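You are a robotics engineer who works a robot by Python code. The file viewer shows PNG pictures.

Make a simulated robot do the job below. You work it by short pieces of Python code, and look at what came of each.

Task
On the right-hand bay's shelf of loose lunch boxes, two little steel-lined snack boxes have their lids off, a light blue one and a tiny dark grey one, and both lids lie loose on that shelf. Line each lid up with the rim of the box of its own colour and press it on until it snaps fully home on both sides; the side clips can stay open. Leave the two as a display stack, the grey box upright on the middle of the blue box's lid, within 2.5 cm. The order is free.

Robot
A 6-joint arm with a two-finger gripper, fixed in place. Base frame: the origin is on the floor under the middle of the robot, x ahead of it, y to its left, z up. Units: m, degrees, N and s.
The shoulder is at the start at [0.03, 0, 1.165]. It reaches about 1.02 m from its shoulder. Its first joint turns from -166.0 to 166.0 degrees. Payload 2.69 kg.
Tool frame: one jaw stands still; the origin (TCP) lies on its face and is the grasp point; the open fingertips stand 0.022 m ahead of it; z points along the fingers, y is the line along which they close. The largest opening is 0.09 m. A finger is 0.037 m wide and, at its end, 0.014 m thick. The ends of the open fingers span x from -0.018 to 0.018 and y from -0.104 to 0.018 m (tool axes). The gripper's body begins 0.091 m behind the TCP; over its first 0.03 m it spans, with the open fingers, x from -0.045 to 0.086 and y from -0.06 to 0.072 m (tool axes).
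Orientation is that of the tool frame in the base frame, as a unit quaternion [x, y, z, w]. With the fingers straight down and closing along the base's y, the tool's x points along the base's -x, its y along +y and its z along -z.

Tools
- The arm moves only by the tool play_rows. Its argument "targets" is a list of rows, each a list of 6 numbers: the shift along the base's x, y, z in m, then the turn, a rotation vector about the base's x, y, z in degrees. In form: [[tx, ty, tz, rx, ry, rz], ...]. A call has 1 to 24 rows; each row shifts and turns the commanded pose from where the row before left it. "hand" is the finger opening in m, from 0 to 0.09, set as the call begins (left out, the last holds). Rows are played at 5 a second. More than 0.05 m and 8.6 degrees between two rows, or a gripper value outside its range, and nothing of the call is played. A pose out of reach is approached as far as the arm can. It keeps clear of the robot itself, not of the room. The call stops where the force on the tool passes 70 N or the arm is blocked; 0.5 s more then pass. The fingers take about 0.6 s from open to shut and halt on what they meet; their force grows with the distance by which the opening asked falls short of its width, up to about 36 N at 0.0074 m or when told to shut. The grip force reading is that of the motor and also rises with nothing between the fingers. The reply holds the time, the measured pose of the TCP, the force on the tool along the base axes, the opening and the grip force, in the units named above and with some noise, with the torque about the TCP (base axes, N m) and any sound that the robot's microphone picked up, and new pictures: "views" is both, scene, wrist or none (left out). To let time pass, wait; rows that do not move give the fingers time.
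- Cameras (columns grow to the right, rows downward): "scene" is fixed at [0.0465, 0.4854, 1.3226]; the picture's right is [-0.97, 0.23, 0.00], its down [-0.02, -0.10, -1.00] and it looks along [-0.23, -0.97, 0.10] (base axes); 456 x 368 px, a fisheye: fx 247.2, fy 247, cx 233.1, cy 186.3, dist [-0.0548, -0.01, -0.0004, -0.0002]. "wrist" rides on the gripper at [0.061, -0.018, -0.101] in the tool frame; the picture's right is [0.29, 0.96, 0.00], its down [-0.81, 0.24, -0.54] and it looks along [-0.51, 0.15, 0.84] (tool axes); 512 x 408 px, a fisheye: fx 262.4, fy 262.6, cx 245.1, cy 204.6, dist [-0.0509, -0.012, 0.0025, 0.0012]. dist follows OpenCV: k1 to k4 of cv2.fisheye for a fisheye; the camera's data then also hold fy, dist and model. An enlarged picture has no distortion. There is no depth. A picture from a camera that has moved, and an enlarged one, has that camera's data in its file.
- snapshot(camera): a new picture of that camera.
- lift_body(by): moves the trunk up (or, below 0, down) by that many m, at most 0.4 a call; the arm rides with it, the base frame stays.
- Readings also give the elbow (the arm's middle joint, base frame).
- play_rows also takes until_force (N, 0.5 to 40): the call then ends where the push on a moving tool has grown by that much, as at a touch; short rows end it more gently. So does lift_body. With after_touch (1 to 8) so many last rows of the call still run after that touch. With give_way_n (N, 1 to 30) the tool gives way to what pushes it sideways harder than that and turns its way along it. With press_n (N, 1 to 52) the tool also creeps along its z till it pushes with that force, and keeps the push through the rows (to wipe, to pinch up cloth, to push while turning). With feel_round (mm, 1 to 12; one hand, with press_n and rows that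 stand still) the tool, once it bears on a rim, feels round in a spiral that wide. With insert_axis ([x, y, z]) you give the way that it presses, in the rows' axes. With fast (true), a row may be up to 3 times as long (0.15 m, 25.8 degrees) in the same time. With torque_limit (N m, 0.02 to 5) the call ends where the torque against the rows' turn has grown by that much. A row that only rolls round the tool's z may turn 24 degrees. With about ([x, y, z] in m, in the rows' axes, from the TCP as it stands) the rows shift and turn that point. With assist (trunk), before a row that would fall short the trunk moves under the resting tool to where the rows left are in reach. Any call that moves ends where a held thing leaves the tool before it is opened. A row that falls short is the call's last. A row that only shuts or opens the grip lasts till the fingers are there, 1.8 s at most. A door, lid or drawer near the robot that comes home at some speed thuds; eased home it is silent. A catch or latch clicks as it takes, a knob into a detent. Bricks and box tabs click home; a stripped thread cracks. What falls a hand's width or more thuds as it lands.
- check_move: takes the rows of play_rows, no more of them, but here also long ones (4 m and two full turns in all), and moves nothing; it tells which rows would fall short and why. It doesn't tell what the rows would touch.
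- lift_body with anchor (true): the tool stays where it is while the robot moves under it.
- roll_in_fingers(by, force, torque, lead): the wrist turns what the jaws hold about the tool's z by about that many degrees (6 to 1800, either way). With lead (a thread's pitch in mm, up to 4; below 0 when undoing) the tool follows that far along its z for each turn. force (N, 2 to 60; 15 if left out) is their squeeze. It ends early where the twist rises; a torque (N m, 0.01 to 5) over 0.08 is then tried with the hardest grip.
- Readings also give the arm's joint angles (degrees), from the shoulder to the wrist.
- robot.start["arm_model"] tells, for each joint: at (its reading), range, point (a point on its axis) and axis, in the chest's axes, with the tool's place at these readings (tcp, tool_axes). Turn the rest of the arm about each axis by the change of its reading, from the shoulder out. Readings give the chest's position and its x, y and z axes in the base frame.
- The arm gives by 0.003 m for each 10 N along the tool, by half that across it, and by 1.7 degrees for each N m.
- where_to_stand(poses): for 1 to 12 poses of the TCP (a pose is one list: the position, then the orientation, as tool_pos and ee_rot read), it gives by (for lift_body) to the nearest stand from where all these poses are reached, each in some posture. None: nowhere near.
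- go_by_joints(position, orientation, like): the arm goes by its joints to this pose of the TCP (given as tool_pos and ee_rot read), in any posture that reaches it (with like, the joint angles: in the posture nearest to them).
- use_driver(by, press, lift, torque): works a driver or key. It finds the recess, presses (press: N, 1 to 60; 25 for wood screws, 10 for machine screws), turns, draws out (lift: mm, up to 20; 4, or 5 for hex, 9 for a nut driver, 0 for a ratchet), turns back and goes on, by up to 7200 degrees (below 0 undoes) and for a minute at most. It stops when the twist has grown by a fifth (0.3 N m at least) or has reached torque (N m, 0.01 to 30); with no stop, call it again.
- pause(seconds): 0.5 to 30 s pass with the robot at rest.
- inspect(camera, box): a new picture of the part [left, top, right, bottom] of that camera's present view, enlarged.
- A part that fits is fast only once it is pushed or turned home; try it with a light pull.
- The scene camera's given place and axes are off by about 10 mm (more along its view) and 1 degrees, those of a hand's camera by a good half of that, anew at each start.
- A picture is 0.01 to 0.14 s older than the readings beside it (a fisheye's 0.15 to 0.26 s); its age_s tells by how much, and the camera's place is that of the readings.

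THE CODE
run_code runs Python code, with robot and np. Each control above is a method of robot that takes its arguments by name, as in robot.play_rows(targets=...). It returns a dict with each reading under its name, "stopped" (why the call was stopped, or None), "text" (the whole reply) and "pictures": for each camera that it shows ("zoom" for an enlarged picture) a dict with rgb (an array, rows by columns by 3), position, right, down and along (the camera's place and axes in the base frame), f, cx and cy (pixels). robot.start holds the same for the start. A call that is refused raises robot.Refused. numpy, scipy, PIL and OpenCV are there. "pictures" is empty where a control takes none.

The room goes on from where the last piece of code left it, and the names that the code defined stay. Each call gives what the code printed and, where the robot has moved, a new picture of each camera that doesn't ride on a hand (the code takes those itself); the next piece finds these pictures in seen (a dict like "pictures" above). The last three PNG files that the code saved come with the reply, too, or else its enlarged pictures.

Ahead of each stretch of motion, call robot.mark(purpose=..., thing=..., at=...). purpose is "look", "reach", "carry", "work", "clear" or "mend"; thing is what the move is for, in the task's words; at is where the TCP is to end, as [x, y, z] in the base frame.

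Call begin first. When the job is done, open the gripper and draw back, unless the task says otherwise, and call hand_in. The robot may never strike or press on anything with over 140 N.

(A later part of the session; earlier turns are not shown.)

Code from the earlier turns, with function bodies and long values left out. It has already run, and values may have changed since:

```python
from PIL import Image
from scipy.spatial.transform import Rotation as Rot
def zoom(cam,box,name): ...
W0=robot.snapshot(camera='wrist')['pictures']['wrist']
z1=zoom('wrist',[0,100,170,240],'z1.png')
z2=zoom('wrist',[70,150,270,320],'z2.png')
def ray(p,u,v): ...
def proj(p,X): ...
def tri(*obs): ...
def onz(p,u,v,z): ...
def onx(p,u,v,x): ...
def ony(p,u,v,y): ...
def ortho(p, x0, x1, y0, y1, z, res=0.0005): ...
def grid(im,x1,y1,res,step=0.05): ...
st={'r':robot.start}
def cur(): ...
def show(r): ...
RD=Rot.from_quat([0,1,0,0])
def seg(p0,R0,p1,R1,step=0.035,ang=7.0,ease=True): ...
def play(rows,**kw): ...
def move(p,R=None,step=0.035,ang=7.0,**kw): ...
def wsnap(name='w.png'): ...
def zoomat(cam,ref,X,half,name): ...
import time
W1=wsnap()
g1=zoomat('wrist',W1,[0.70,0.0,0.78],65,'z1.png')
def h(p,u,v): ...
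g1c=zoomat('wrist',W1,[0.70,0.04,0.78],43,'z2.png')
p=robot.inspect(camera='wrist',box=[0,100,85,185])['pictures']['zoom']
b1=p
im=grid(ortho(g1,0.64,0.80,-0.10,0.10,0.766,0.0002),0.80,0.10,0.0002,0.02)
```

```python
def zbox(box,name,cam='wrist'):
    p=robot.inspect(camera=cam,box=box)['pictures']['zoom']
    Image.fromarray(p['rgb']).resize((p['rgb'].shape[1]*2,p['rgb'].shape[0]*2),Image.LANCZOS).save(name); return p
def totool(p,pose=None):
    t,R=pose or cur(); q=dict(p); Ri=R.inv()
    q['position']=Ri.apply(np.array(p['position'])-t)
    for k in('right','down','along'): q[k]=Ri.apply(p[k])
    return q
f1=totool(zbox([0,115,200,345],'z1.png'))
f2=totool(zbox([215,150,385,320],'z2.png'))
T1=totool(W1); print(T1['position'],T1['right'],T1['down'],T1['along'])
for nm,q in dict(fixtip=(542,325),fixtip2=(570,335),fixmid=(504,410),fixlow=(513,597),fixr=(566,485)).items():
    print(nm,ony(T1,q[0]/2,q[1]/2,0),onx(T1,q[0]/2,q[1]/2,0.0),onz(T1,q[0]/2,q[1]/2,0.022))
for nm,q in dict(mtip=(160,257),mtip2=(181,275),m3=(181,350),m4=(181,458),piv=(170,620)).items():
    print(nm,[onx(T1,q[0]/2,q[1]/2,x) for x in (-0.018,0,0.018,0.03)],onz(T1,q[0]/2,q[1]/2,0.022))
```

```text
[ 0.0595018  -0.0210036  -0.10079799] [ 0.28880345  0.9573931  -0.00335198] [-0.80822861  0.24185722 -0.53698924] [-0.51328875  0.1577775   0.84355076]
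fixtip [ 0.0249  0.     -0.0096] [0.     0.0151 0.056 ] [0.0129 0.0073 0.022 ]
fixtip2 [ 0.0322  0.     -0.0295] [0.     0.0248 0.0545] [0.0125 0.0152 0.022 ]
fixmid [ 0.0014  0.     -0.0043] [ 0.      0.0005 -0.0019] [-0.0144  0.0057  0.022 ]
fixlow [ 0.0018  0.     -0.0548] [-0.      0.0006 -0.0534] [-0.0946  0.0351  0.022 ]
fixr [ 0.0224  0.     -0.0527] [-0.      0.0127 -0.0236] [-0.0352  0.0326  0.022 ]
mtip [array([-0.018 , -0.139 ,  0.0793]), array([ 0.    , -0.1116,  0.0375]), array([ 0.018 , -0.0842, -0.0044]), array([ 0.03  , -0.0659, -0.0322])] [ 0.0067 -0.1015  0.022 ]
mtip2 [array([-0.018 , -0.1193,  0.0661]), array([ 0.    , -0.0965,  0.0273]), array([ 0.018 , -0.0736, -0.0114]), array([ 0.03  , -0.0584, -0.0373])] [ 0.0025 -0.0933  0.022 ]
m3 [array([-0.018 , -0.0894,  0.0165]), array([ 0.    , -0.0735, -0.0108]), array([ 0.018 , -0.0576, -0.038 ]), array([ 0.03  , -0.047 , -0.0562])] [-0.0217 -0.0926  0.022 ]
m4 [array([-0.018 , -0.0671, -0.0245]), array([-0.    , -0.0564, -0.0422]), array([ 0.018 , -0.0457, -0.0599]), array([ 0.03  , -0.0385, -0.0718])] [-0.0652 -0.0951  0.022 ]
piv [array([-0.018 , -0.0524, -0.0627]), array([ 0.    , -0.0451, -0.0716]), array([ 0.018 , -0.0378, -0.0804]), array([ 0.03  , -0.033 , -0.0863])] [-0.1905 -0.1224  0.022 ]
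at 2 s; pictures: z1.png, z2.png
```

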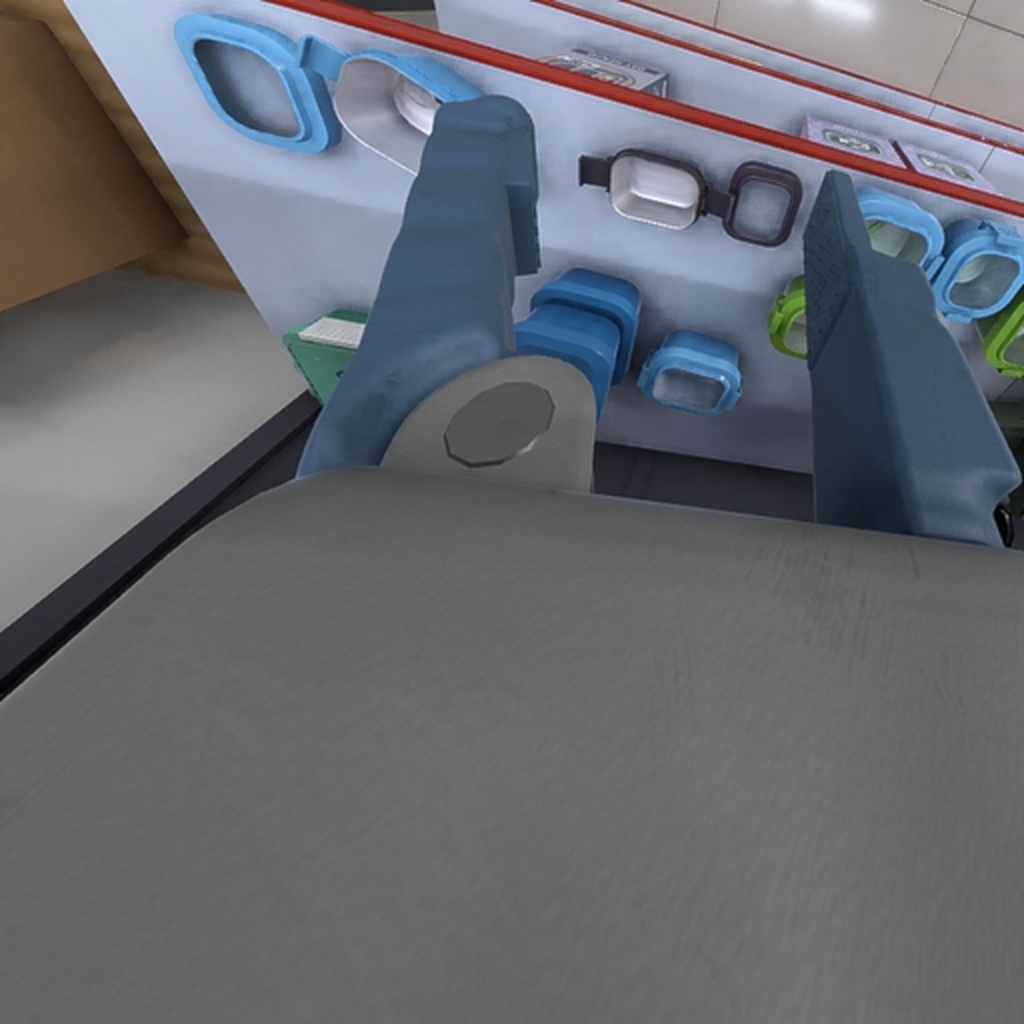

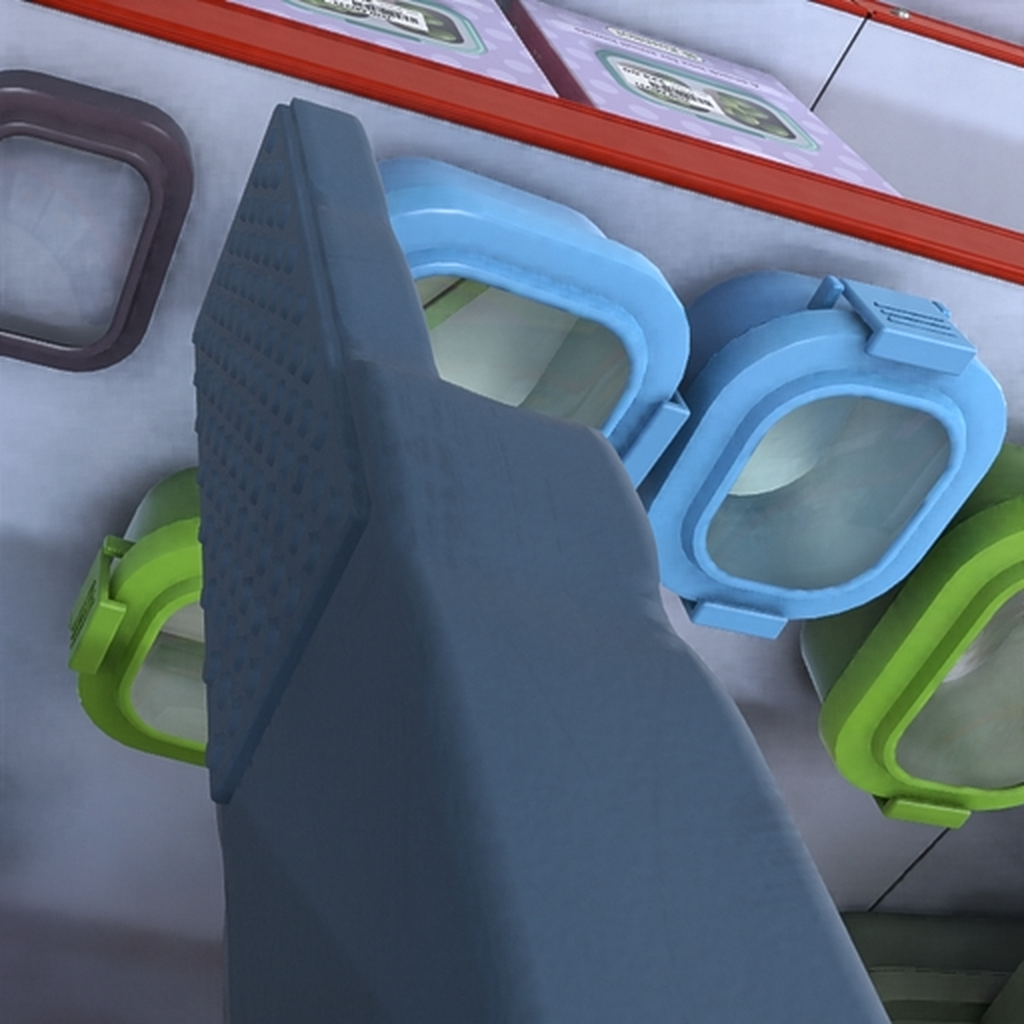

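```python
r=robot.snapshot(camera='wrist'); print(r['text']); print(r['pictures']['wrist']['position'],W1['position'],g1['position'])
if 'tool_pos' in r: st['r']=r
f1=totool(zbox([25,120,135,250],'z1.png'))
f2=totool(zbox([215,150,385,320],'z2.png'))
print(f2['position'])
def sym(p,a,b):
    o,da=ray(*h(p,*a)); o,db=ray(*h(p,*b))
    A=np.array([[da[0],db[0]],[da[1],-db[1]],[da[2],-db[2]]]); t=np.linalg.lstsq(A,[-2*o[0],0,0],rcond=None)[0]
    return (o+t[0]*da).round(4),(o+t[1]*db).round(4)
print(sym(f2,(280,106),(194,335)),sym(f2,(355,520),(215,800)))
```

```text
taken
[0.5493 0.0095 1.0626] [0.5493 0.0095 1.0626] [0.5493 0.0095 1.0626]
[ 0.0595018  -0.0210036  -0.10079799]
(array([0.014 , 0.0052, 0.0171]), array([-0.014 ,  0.0052,  0.0171])) (array([ 0.0135,  0.005 , -0.0426]), array([-0.0135,  0.0051, -0.0427]))
at 2 s; pictures: z1.png, z2.png
```

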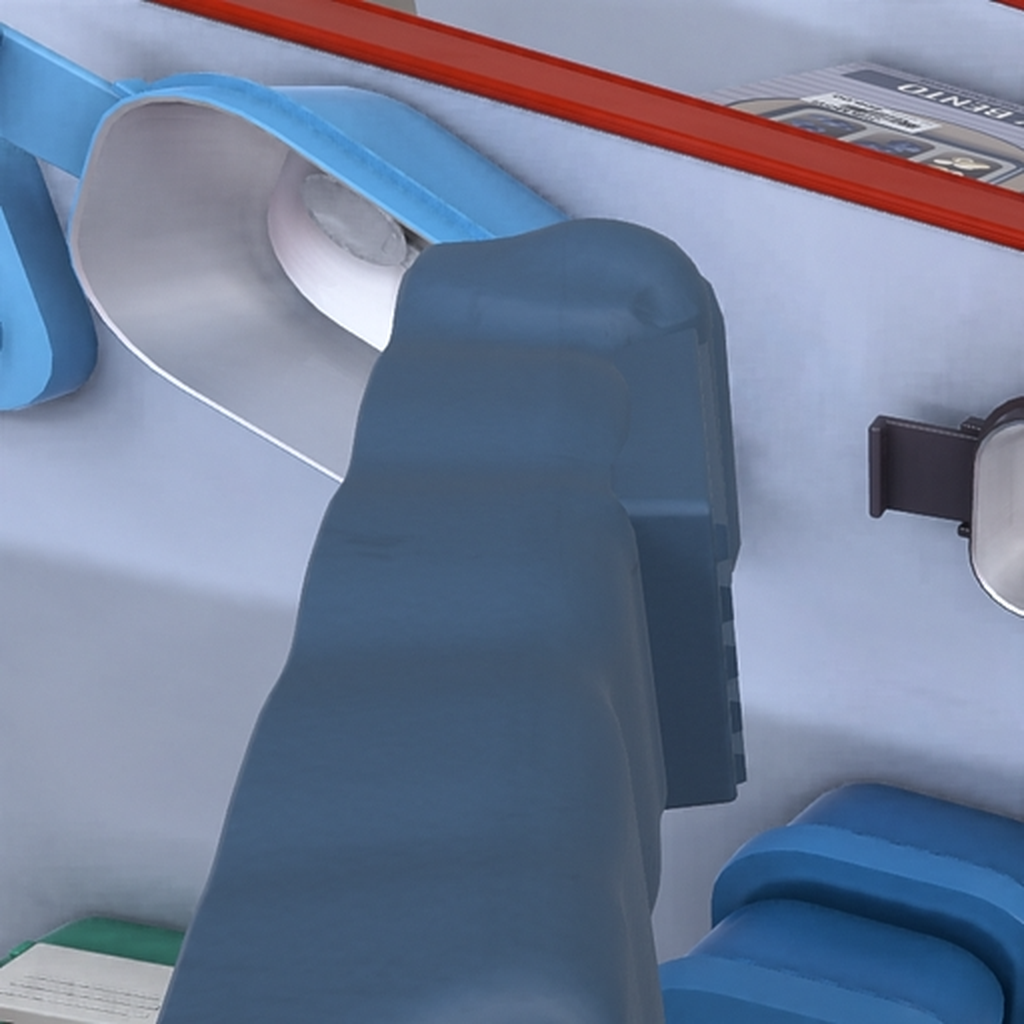

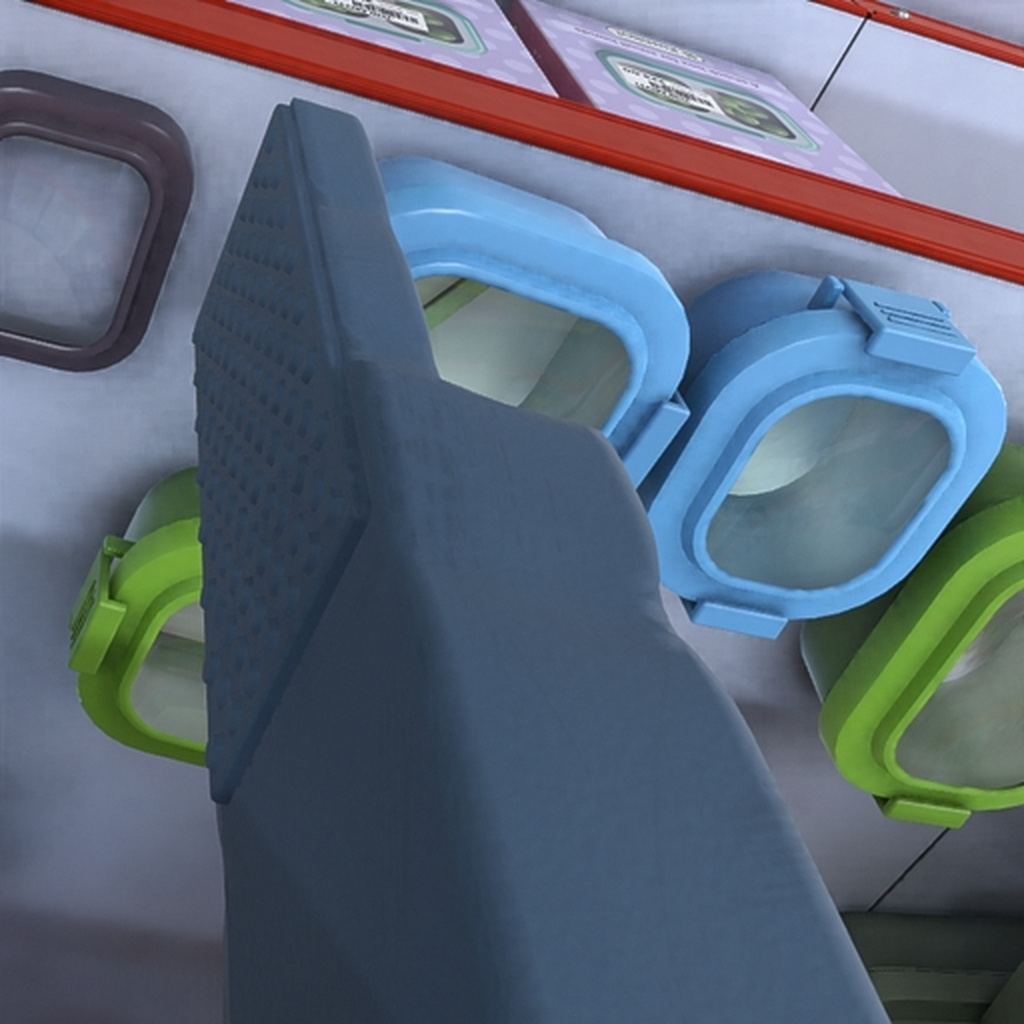

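```python
def Rx(a): return Rot.from_euler('x',a,degrees=True)
def Ry(a): return Rot.from_euler('y',a,degrees=True)
def Rz(a): return Rot.from_euler('z',a,degrees=True)
g1d=zoomat('wrist',W1,[0.715,-0.058,0.785],52,'z3.png')
r=robot.pause(seconds=0.5); st['r']=r; show(r); P1=cur()
robot.mark(purpose='reach',thing='light blue lid',at=[0.63,-0.275,0.94])
r=move([0.63,-0.275,0.94],Rx(12)*RD,step=0.04)
r=robot.pause(seconds=0.5); st['r']=r; show(r); P2=cur()
W2=wsnap(); print(totool(W2)['position'])
s2=zbox([0,200,150,350],'z1.png','scene')
```

```text
stopped None | pos [0.6087, 0.0302, 0.9617] rot [0.0, 1.0, -0.002, -0.001] F [1.4, -0.2, 1.1] T [0.01, 0.04, 0.0] w 0.0898 gf 0.1 J [-2.9, 40.2, 0.0, 96.8, -0.1, 42.9, 3.0]
  > mean force: [0.35, -0.1, 0.15]
stopped None | pos [0.6286, -0.2758, 0.9412] rot [-0.001, 0.995, 0.103, 0.0] F [-0.2, 0.7, -0.2] T [0.0, -0.01, 0.03] w 0.0898 gf 0.1 J [28.4, 54.3, 0.0, 72.3, 12.1, 59.6, -35.4]
  > joints allow a turn about the tool's z of: [200.0, -130.0]
stopped None | pos [0.6286, -0.2759, 0.9412] rot [-0.001, 0.995, 0.103, 0.0] F [-0.9, 0.5, 0.0] T [0.0, 0.01, 0.02] w 0.0898 gf 0.0 J [28.4, 54.3, 0.0, 72.3, 12.1, 59.6, -35.4]
  > mean force: [-0.01, -0.14, 0.38]
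[ 0.05935865 -0.01885929 -0.10214121]
at 6 s; pictures: scene, z3.png, w.png, z1.png
```

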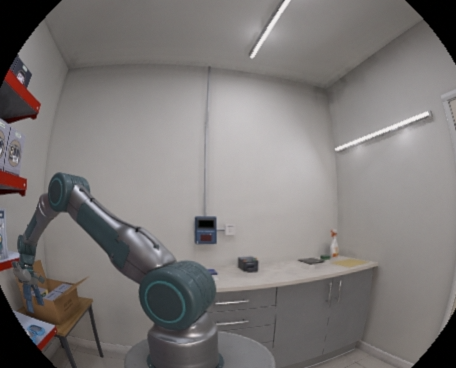

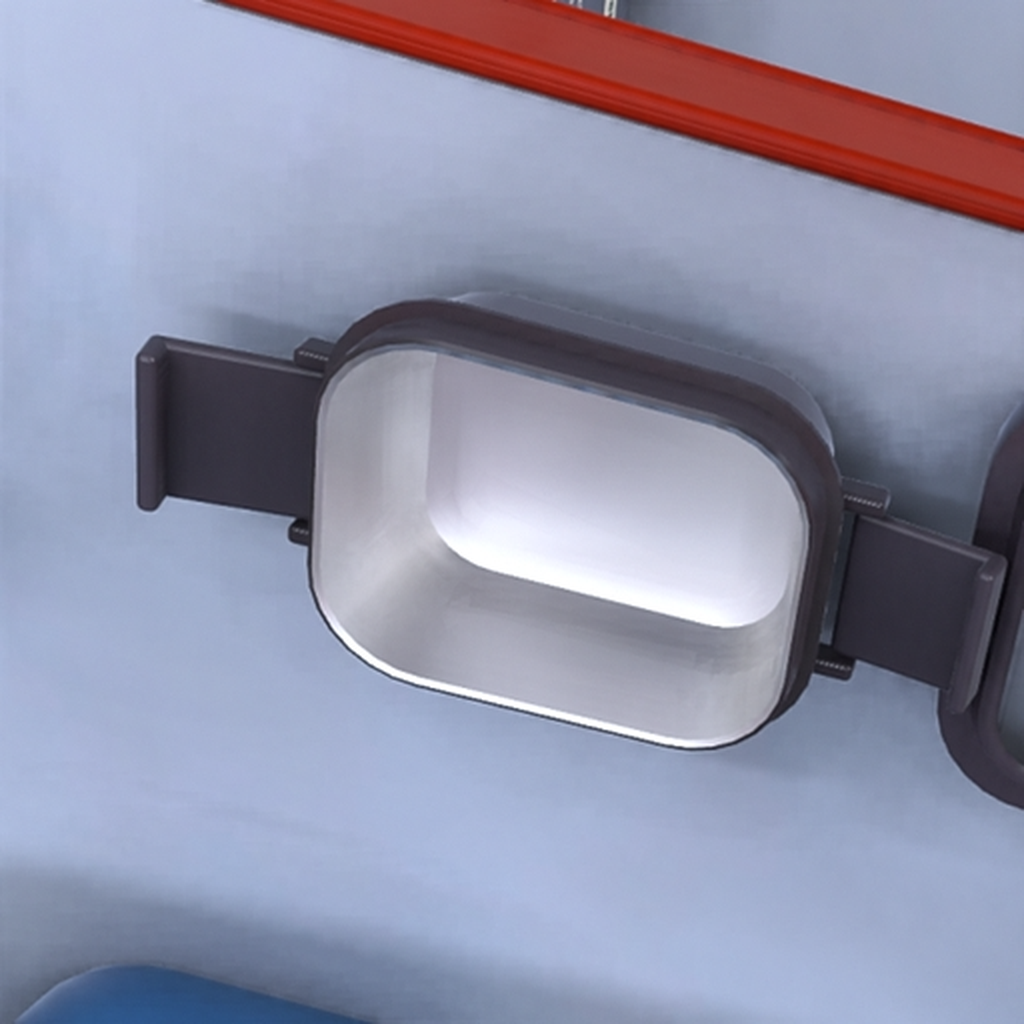

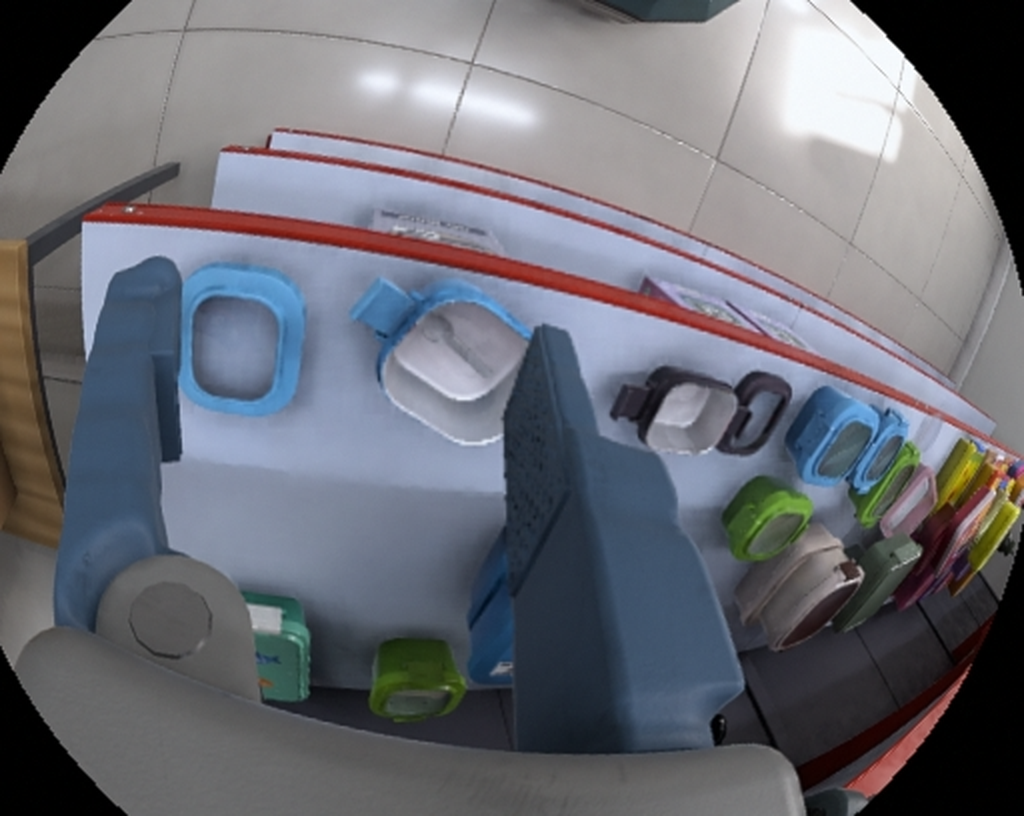

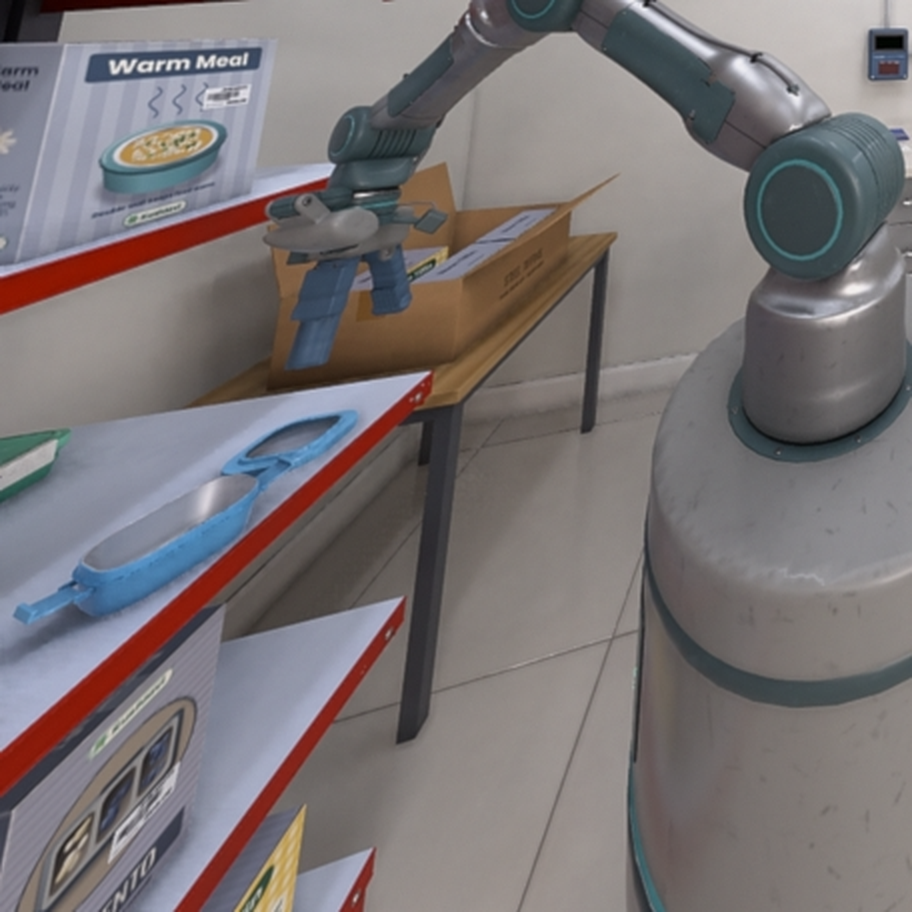

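```python
b2l=zbox([78,122,168,214],'z1.png')
b2b=zbox([170,128,275,230],'z2.png')
s2b=zbox([5,222,70,312],'z3.png','scene')
```

```text
at 6 s; pictures: z1.png, z2.png, z3.png
```

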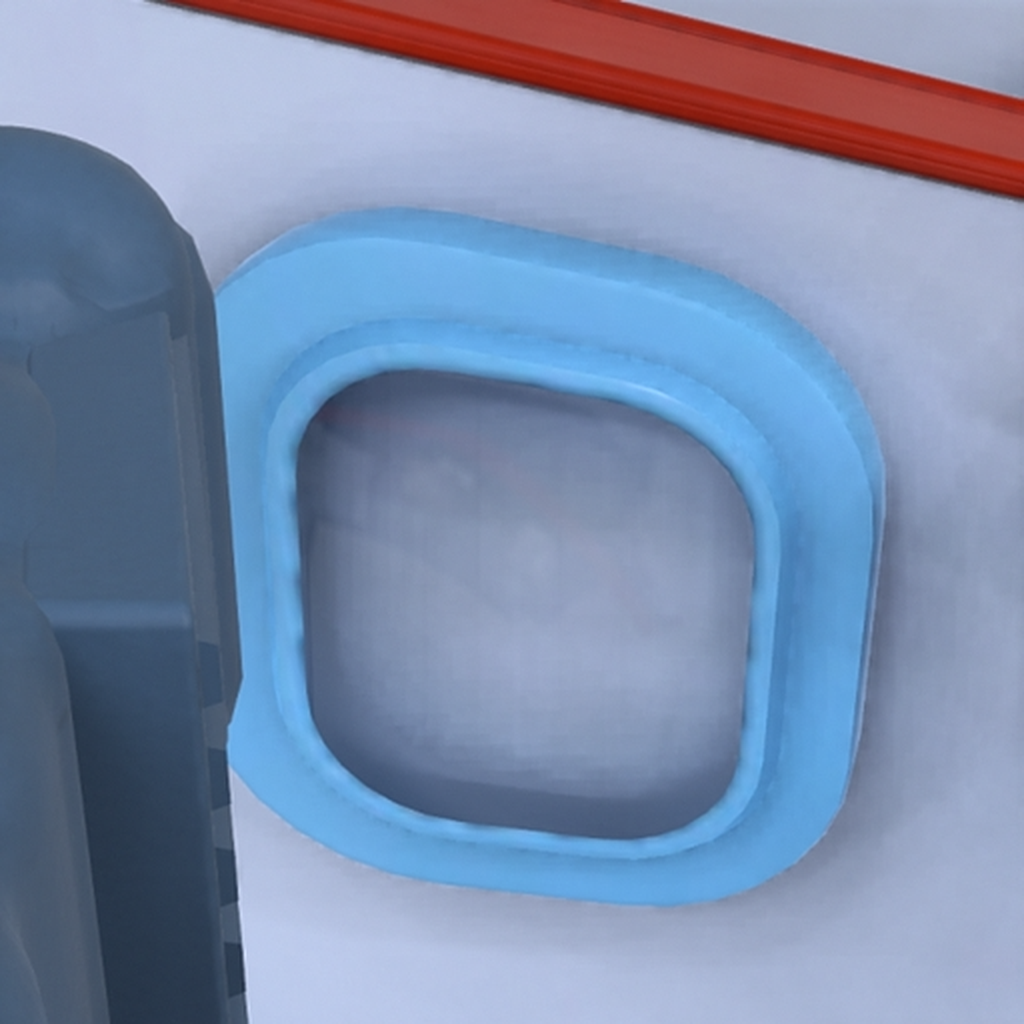

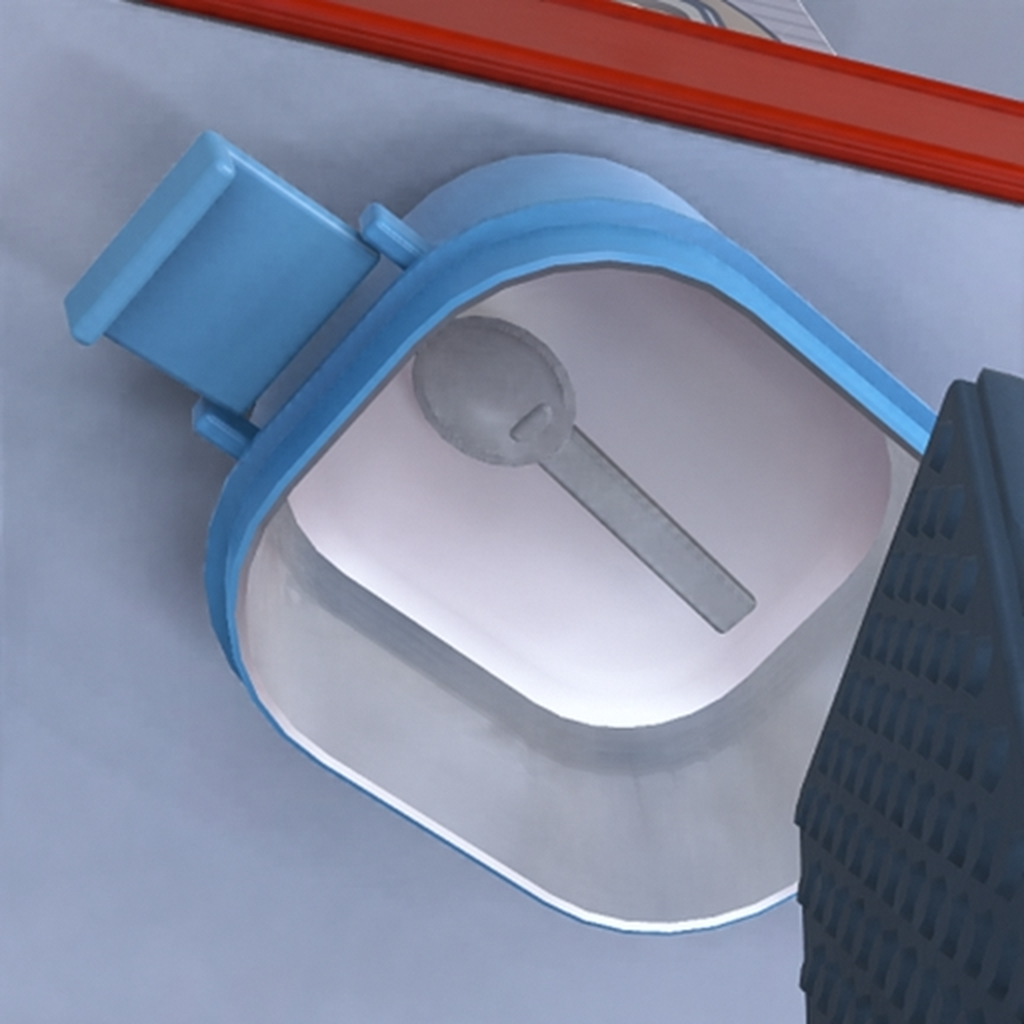

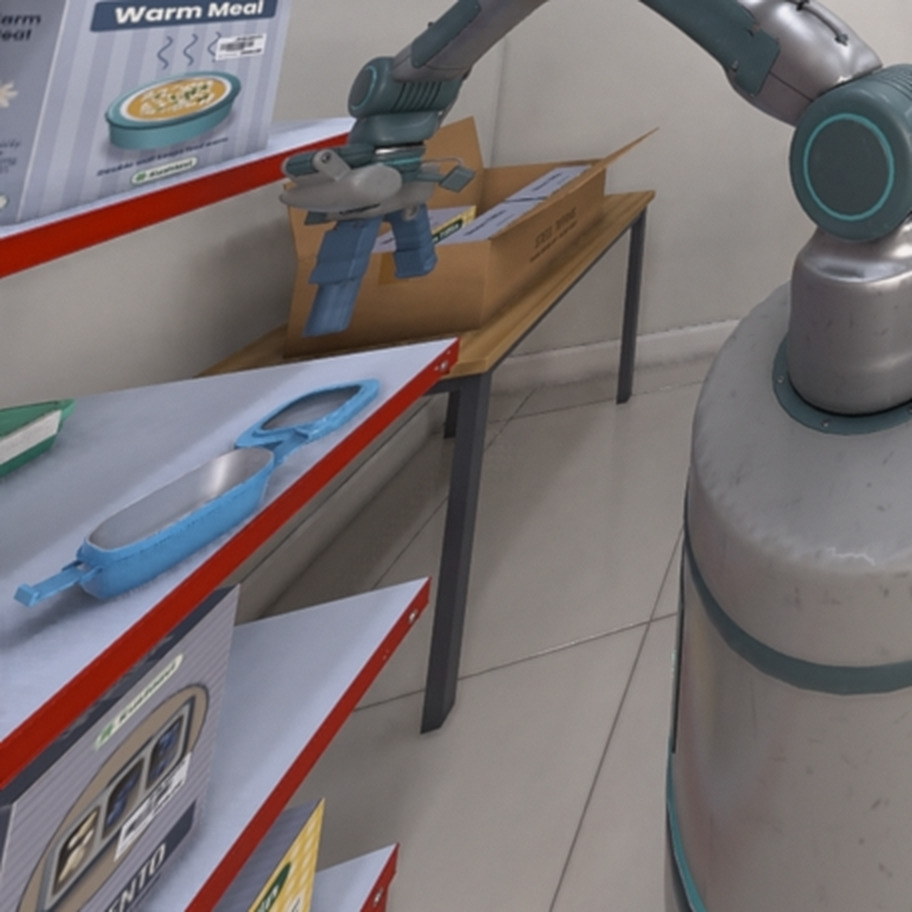

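```python
g2=zbox([302,165,402,250],'z1.png')
u2=zbox([380,290,511,407],'z2.png')
c2=zbox([30,55,150,135],'z3.png')
```

```text
at 6 s; pictures: z1.png, z2.png, z3.png
```

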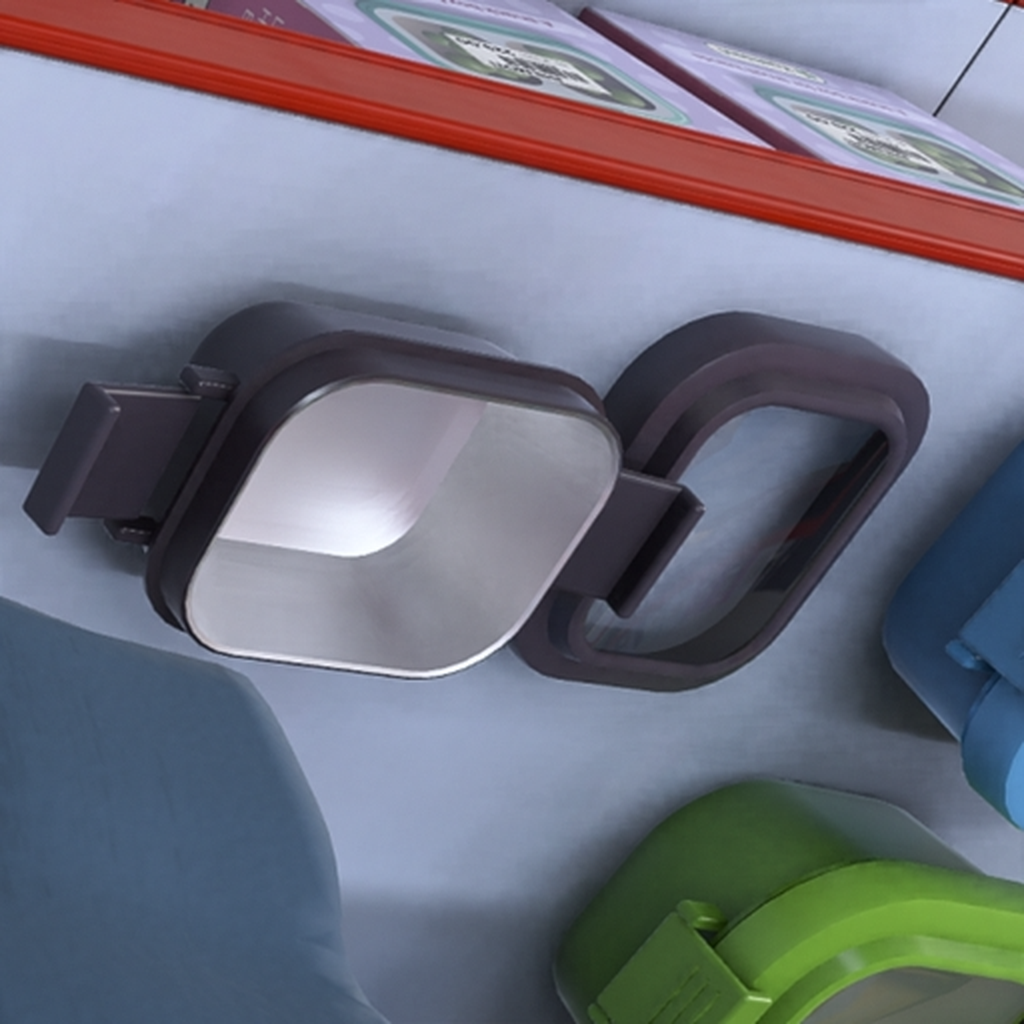

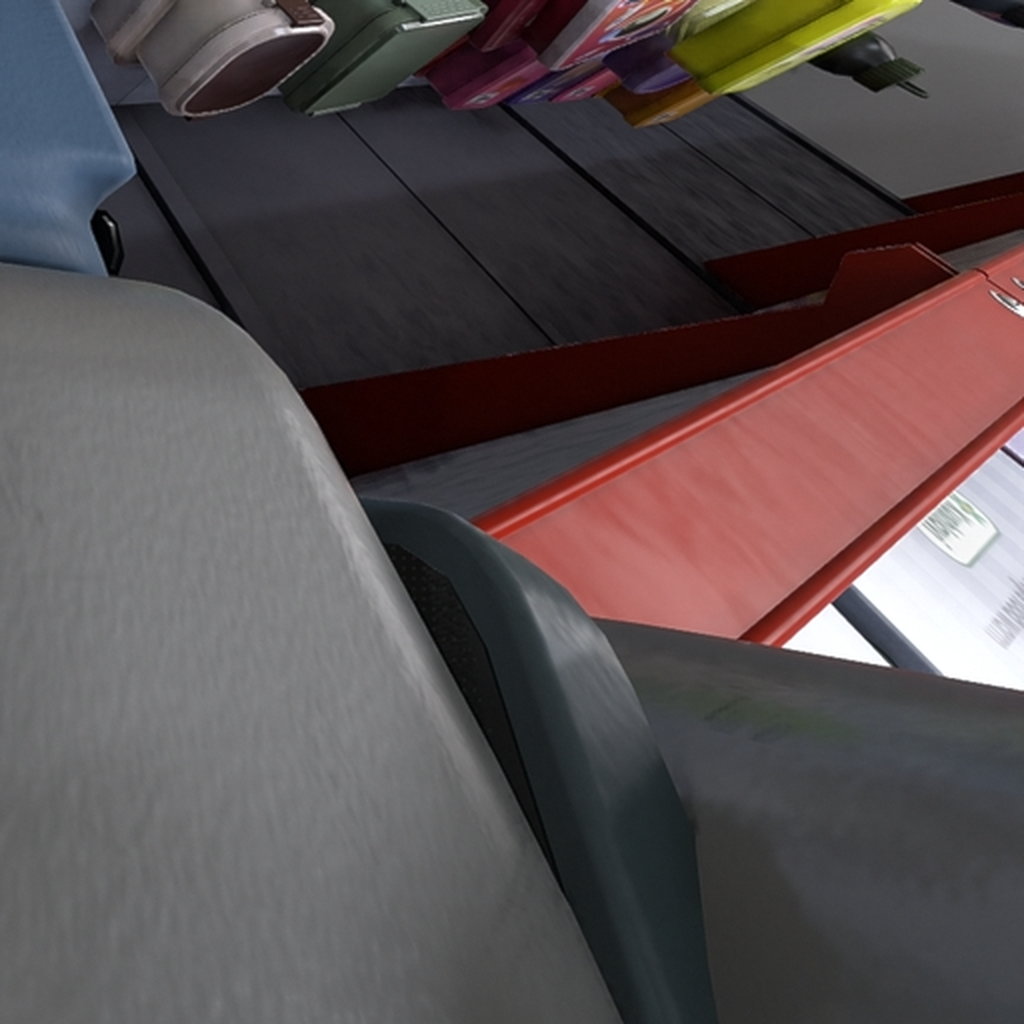

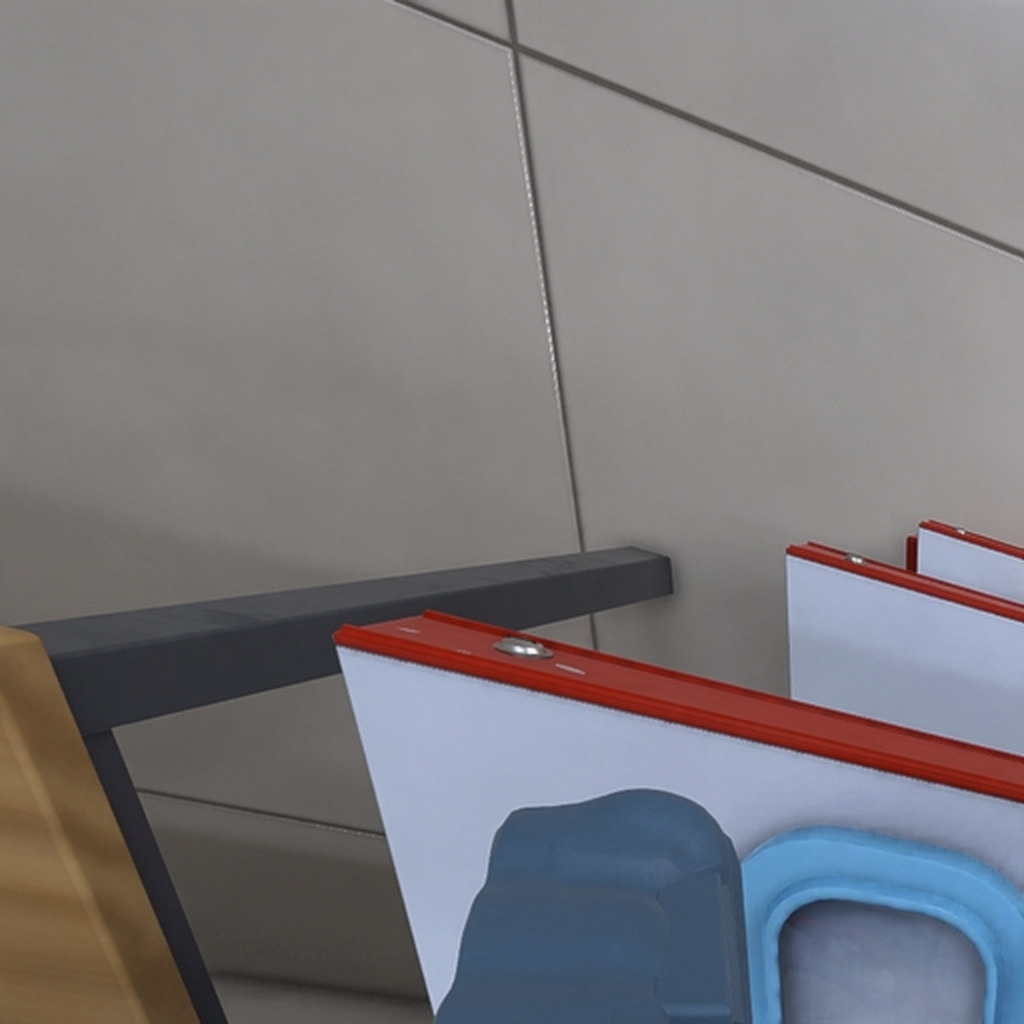

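```python
from scipy.optimize import least_squares
def H(l): return [((u+0.5)/2-0.5,(v+0.5)/2-0.5) for u,v in l]
def sdf(P,c,yaw,L,W,r):
    a=np.radians(yaw); d=P[:,:2]-c
    q=np.abs(np.c_[d@[np.cos(a),np.sin(a)],d@[-np.sin(a),np.cos(a)]])-[L/2-r,W/2-r]
    return np.linalg.norm(np.maximum(q,0),axis=1)+np.minimum(q.max(1),0)-r
NM=['x','y','z','yaw','L','W','r']
def fitrr(obs,x0,fix=(),label=''):
    O=[];D=[]
    for p,l in obs:
        for u,v in l:
            o,d=ray(p,u,v);O.append(o);D.append(d)
    O=np.array(O);D=np.array(D);x0=np.array(x0,float);fr=[i for i,n in enumerate(NM) if n not in fix]
    def f(y):
        x=x0.copy();x[fr]=y
        P=O+D*((x[2]-O[:,2])/D[:,2])[:,None]
        return sdf(P,x[:2],*x[3:])*1000
    s=least_squares(f,x0[fr],loss='soft_l1',f_scale=0.5,x_scale=np.array([.001,.001,.001,1,.001,.001,.001])[fr]);x=x0.copy();x[fr]=s.x
    print(label,dict(zip(NM,map(float,x.round(4)))),'rms mm',np.sqrt(np.mean(f(s.x)**2)).round(2));return x
OB={}
OB['bwin']=[(b2l,H([(420,370),(360,381),(320,410),(299,455),(297,520),(301,600),(306,690),(325,745),(365,790),(430,818),(530,831),(620,839),(680,831),(725,797),(743,745),(749,650),(754,560),(748,500),(720,452),(670,417),(600,397),(510,379)])),
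 (b1,H([(185,421),(160,428),(153,445),(165,485),(190,540),(215,590),(245,625),(290,652),(340,669),(390,678),(420,675),(429,655),(420,615),(400,565),(375,510),(345,475),(300,451),(240,433)]))]
OB['btop']=[(b2l,H([(370,239),(450,251),(550,268),(650,286),(730,318),(800,375),(850,440),(871,500),(866,600),(855,720),(843,805),(800,860),(740,895),(680,906),(560,896),(430,880),(350,858),(280,817),(232,765),(225,300),(270,262)])),
 (b1,H([(140,356),(110,372),(100,400),(110,440),(150,520),(195,600),(240,650),(300,685),(380,710),(450,722),(490,712),(504,680),(495,640),(465,560),(390,450),(330,405),(270,381),(200,364)]))]
OB['bbot']=[(b2l,H([(400,207),(330,217),(500,222),(600,243),(700,268),(770,305),(830,358)])),(b1,H([(210,354),(290,371),(360,397),(410,428),(500,540),(538,660),(532,698)]))]
OB['brim']=[(b2b,H([(610,262),(545,268),(480,293),(430,335),(360,412),(290,490),(250,545),(235,610),(245,675),(290,738),(400,808),(500,868),(585,917),(665,931),(740,918),(790,893),(665,269),(725,295),(800,352),(900,437)])),
 (b1,H([(600,470),(565,476),(540,500),(524,550),(518,590),(530,635),(570,682),(650,731),(730,775),(645,480),(700,513),(780,570)])),
 (z1,[(105,199),(92,205),(86,230),(95,250),(125,271),(160,292),(185,301),(200,295),(208,275),(203,258),(180,237),(150,217),(125,203)])]
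OB['grim']=[(g1d,H([(410,343),(360,357),(325,393),(316,450),(313,540),(320,600),(350,647),(410,681),(520,709),(620,733),(690,746),(745,735),(783,692),(798,610),(808,530),(797,480),(760,441),(700,414),(600,386),(500,360)])),
 (g2,H([(370,379),(325,390),(280,428),(240,493),(200,570),(186,610),(195,638),(230,655),(320,667),(420,677),(470,665),(515,632),(560,568),(610,490),(620,455),(605,427),(560,411),(470,396)]))]
OB['gwin']=[(g1c,H([(330,325),(280,338),(243,375),(220,460),(195,570),(170,685),(178,735),(220,766),(330,791),(450,816),(500,808),(535,775),(570,675),(605,570),(632,480),(623,430),(580,392),(480,362),(400,339)])),
 (g2,H([(780,405),(740,415),(700,447),(830,415),(875,427),(888,447),(875,480),(820,555),(765,630),(730,656),(690,664),(620,655),(590,645)]))]
F={}
F['bwin']=fitrr(OB['bwin'],[0.72,-0.36,0.77,0,0.068,0.054,0.015],label='bwin')
F['btop']=fitrr(OB['btop'],[0.72,-0.36,0.77,0,0.095,0.08,0.025],label='btop')
F['bbot']=fitrr(OB['bbot'],F['btop'],fix=('x','y','yaw','L','W','r'),label='bbot')
F['brim']=fitrr(OB['brim'],[0.71,-0.235,0.795,62,0.087,0.072,0.02],label='brim')
F['grim']=fitrr(OB['grim'],[0.716,-0.06,0.785,90,0.07,0.056,0.015],label='grim')
F['gwin']=fitrr(OB['gwin'],[0.716,0.03,0.766,0,0.06,0.045,0.01],label='gwin')
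print('gclip',tri(h(g1d,993,577),h(g2,697,510)),tri(h(g1d,957,706),h(g2,622,613)),tri(h(g1d,148,358),h(g2,115,410)),tri(h(g1d,148,505),h(g2,50,530)))
print('gclip plate',tri(h(g1d,975,552),h(g2,683,488)))
print('bclip',tri(h(b2b,222,168),h(b1,440,418)),tri(h(b2b,85,338),h(b1,424,492)))
for x in (0.73,0.75,0.77):
    print(x,onx(*h(u2,480,520),x),onx(*h(u2,975,270),x),onx(*h(u2,785,642),x),onx(*h(u2,1020,428),x),'W0',onx(W0,405,398,x),onx(W0,458,372,x))
print('corner',onz(*h(c2,335,637),0.762))
```

```text
bwin {'x': 0.7277, 'y': -0.3702, 'z': 0.7672, 'yaw': -0.9077, 'L': 0.0691, 'W': 0.0547, 'r': 0.0184} rms mm 0.48
btop {'x': 0.7279, 'y': -0.37, 'z': 0.7633, 'yaw': 0.156, 'L': 0.0985, 'W': 0.0829, 'r': 0.031} rms mm 0.52
bbot {'x': 0.7279, 'y': -0.37, 'z': 0.7524, 'yaw': 0.156, 'L': 0.0985, 'W': 0.0829, 'r': 0.031} rms mm 0.62
brim {'x': 0.7073, 'y': -0.2332, 'z': 0.7954, 'yaw': 62.998, 'L': 0.0895, 'W': 0.0757, 'r': 0.026} rms mm 0.99
grim {'x': 0.7149, 'y': -0.0602, 'z': 0.7893, 'yaw': 90.6492, 'L': 0.0702, 'W': 0.0571, 'r': 0.0161} rms mm 0.49
gwin {'x': 0.7142, 'y': 0.0288, 'z': 0.7733, 'yaw': 0.8685, 'L': 0.058, 'W': 0.0434, 'r': 0.0111} rms mm 0.43
gclip (array([0.703 , 0.0015, 0.784 ]), [0.0006, 0.0006]) (array([0.7266, 0.0008, 0.7844]), [0.0005, 0.0005]) (array([ 0.7033, -0.1211,  0.7834]), [0.0003, 0.0003]) (array([ 0.7275, -0.1214,  0.7832]), [0.0002, 0.0002])
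gclip plate (array([ 0.7005, -0.002 ,  0.7819]), [0.0004, 0.0004])
bclip (array([ 0.6636, -0.2913,  0.7901]), [0.0003, 0.0003]) (array([ 0.6852, -0.302 ,  0.7902]), [0.0001, 0.0001])
0.73 [ 0.73   -0.096   1.0615] [0.73   0.3247 1.0647] [ 0.73   -0.03    1.0911] [0.73   0.1871 1.0927] W0 [0.73   0.4343 1.0762] [0.73   0.5982 1.0719]
0.75 [ 0.75   -0.0687  1.0645] [0.75   0.4044 1.0681] [0.75   0.0056 1.0977] [0.75   0.2497 1.0996] W0 [0.75   0.458  1.0733] [0.75   0.6356 1.0686]
0.77 [ 0.77   -0.0414  1.0675] [0.77   0.484  1.0715] [0.77   0.0411 1.1044] [0.77   0.3122 1.1065] W0 [0.77   0.4817 1.0704] [0.77   0.673  1.0653]
corner [ 0.6554 -0.4834  0.762 ]
at 6 s; pictures: none, as the robot has not moved
```

```python
s2c=zbox([22,286,48,310],'z1.png','scene')
s2d=zbox([14,230,44,262],'z2.png','scene')
m2=zbox([40,118,110,188],'z3.png')
for p in (s2,s2b,s2c,s2d): print(p['f'],p['cx'],p['cy'])
```

```text
218.6 468.5 -12.9
232.0 497.2 -41.6
937.5 1487.7 -486.5
1029.7 1529.4 -160.9
at 6 s; pictures: z1.png, z2.png, z3.png
```

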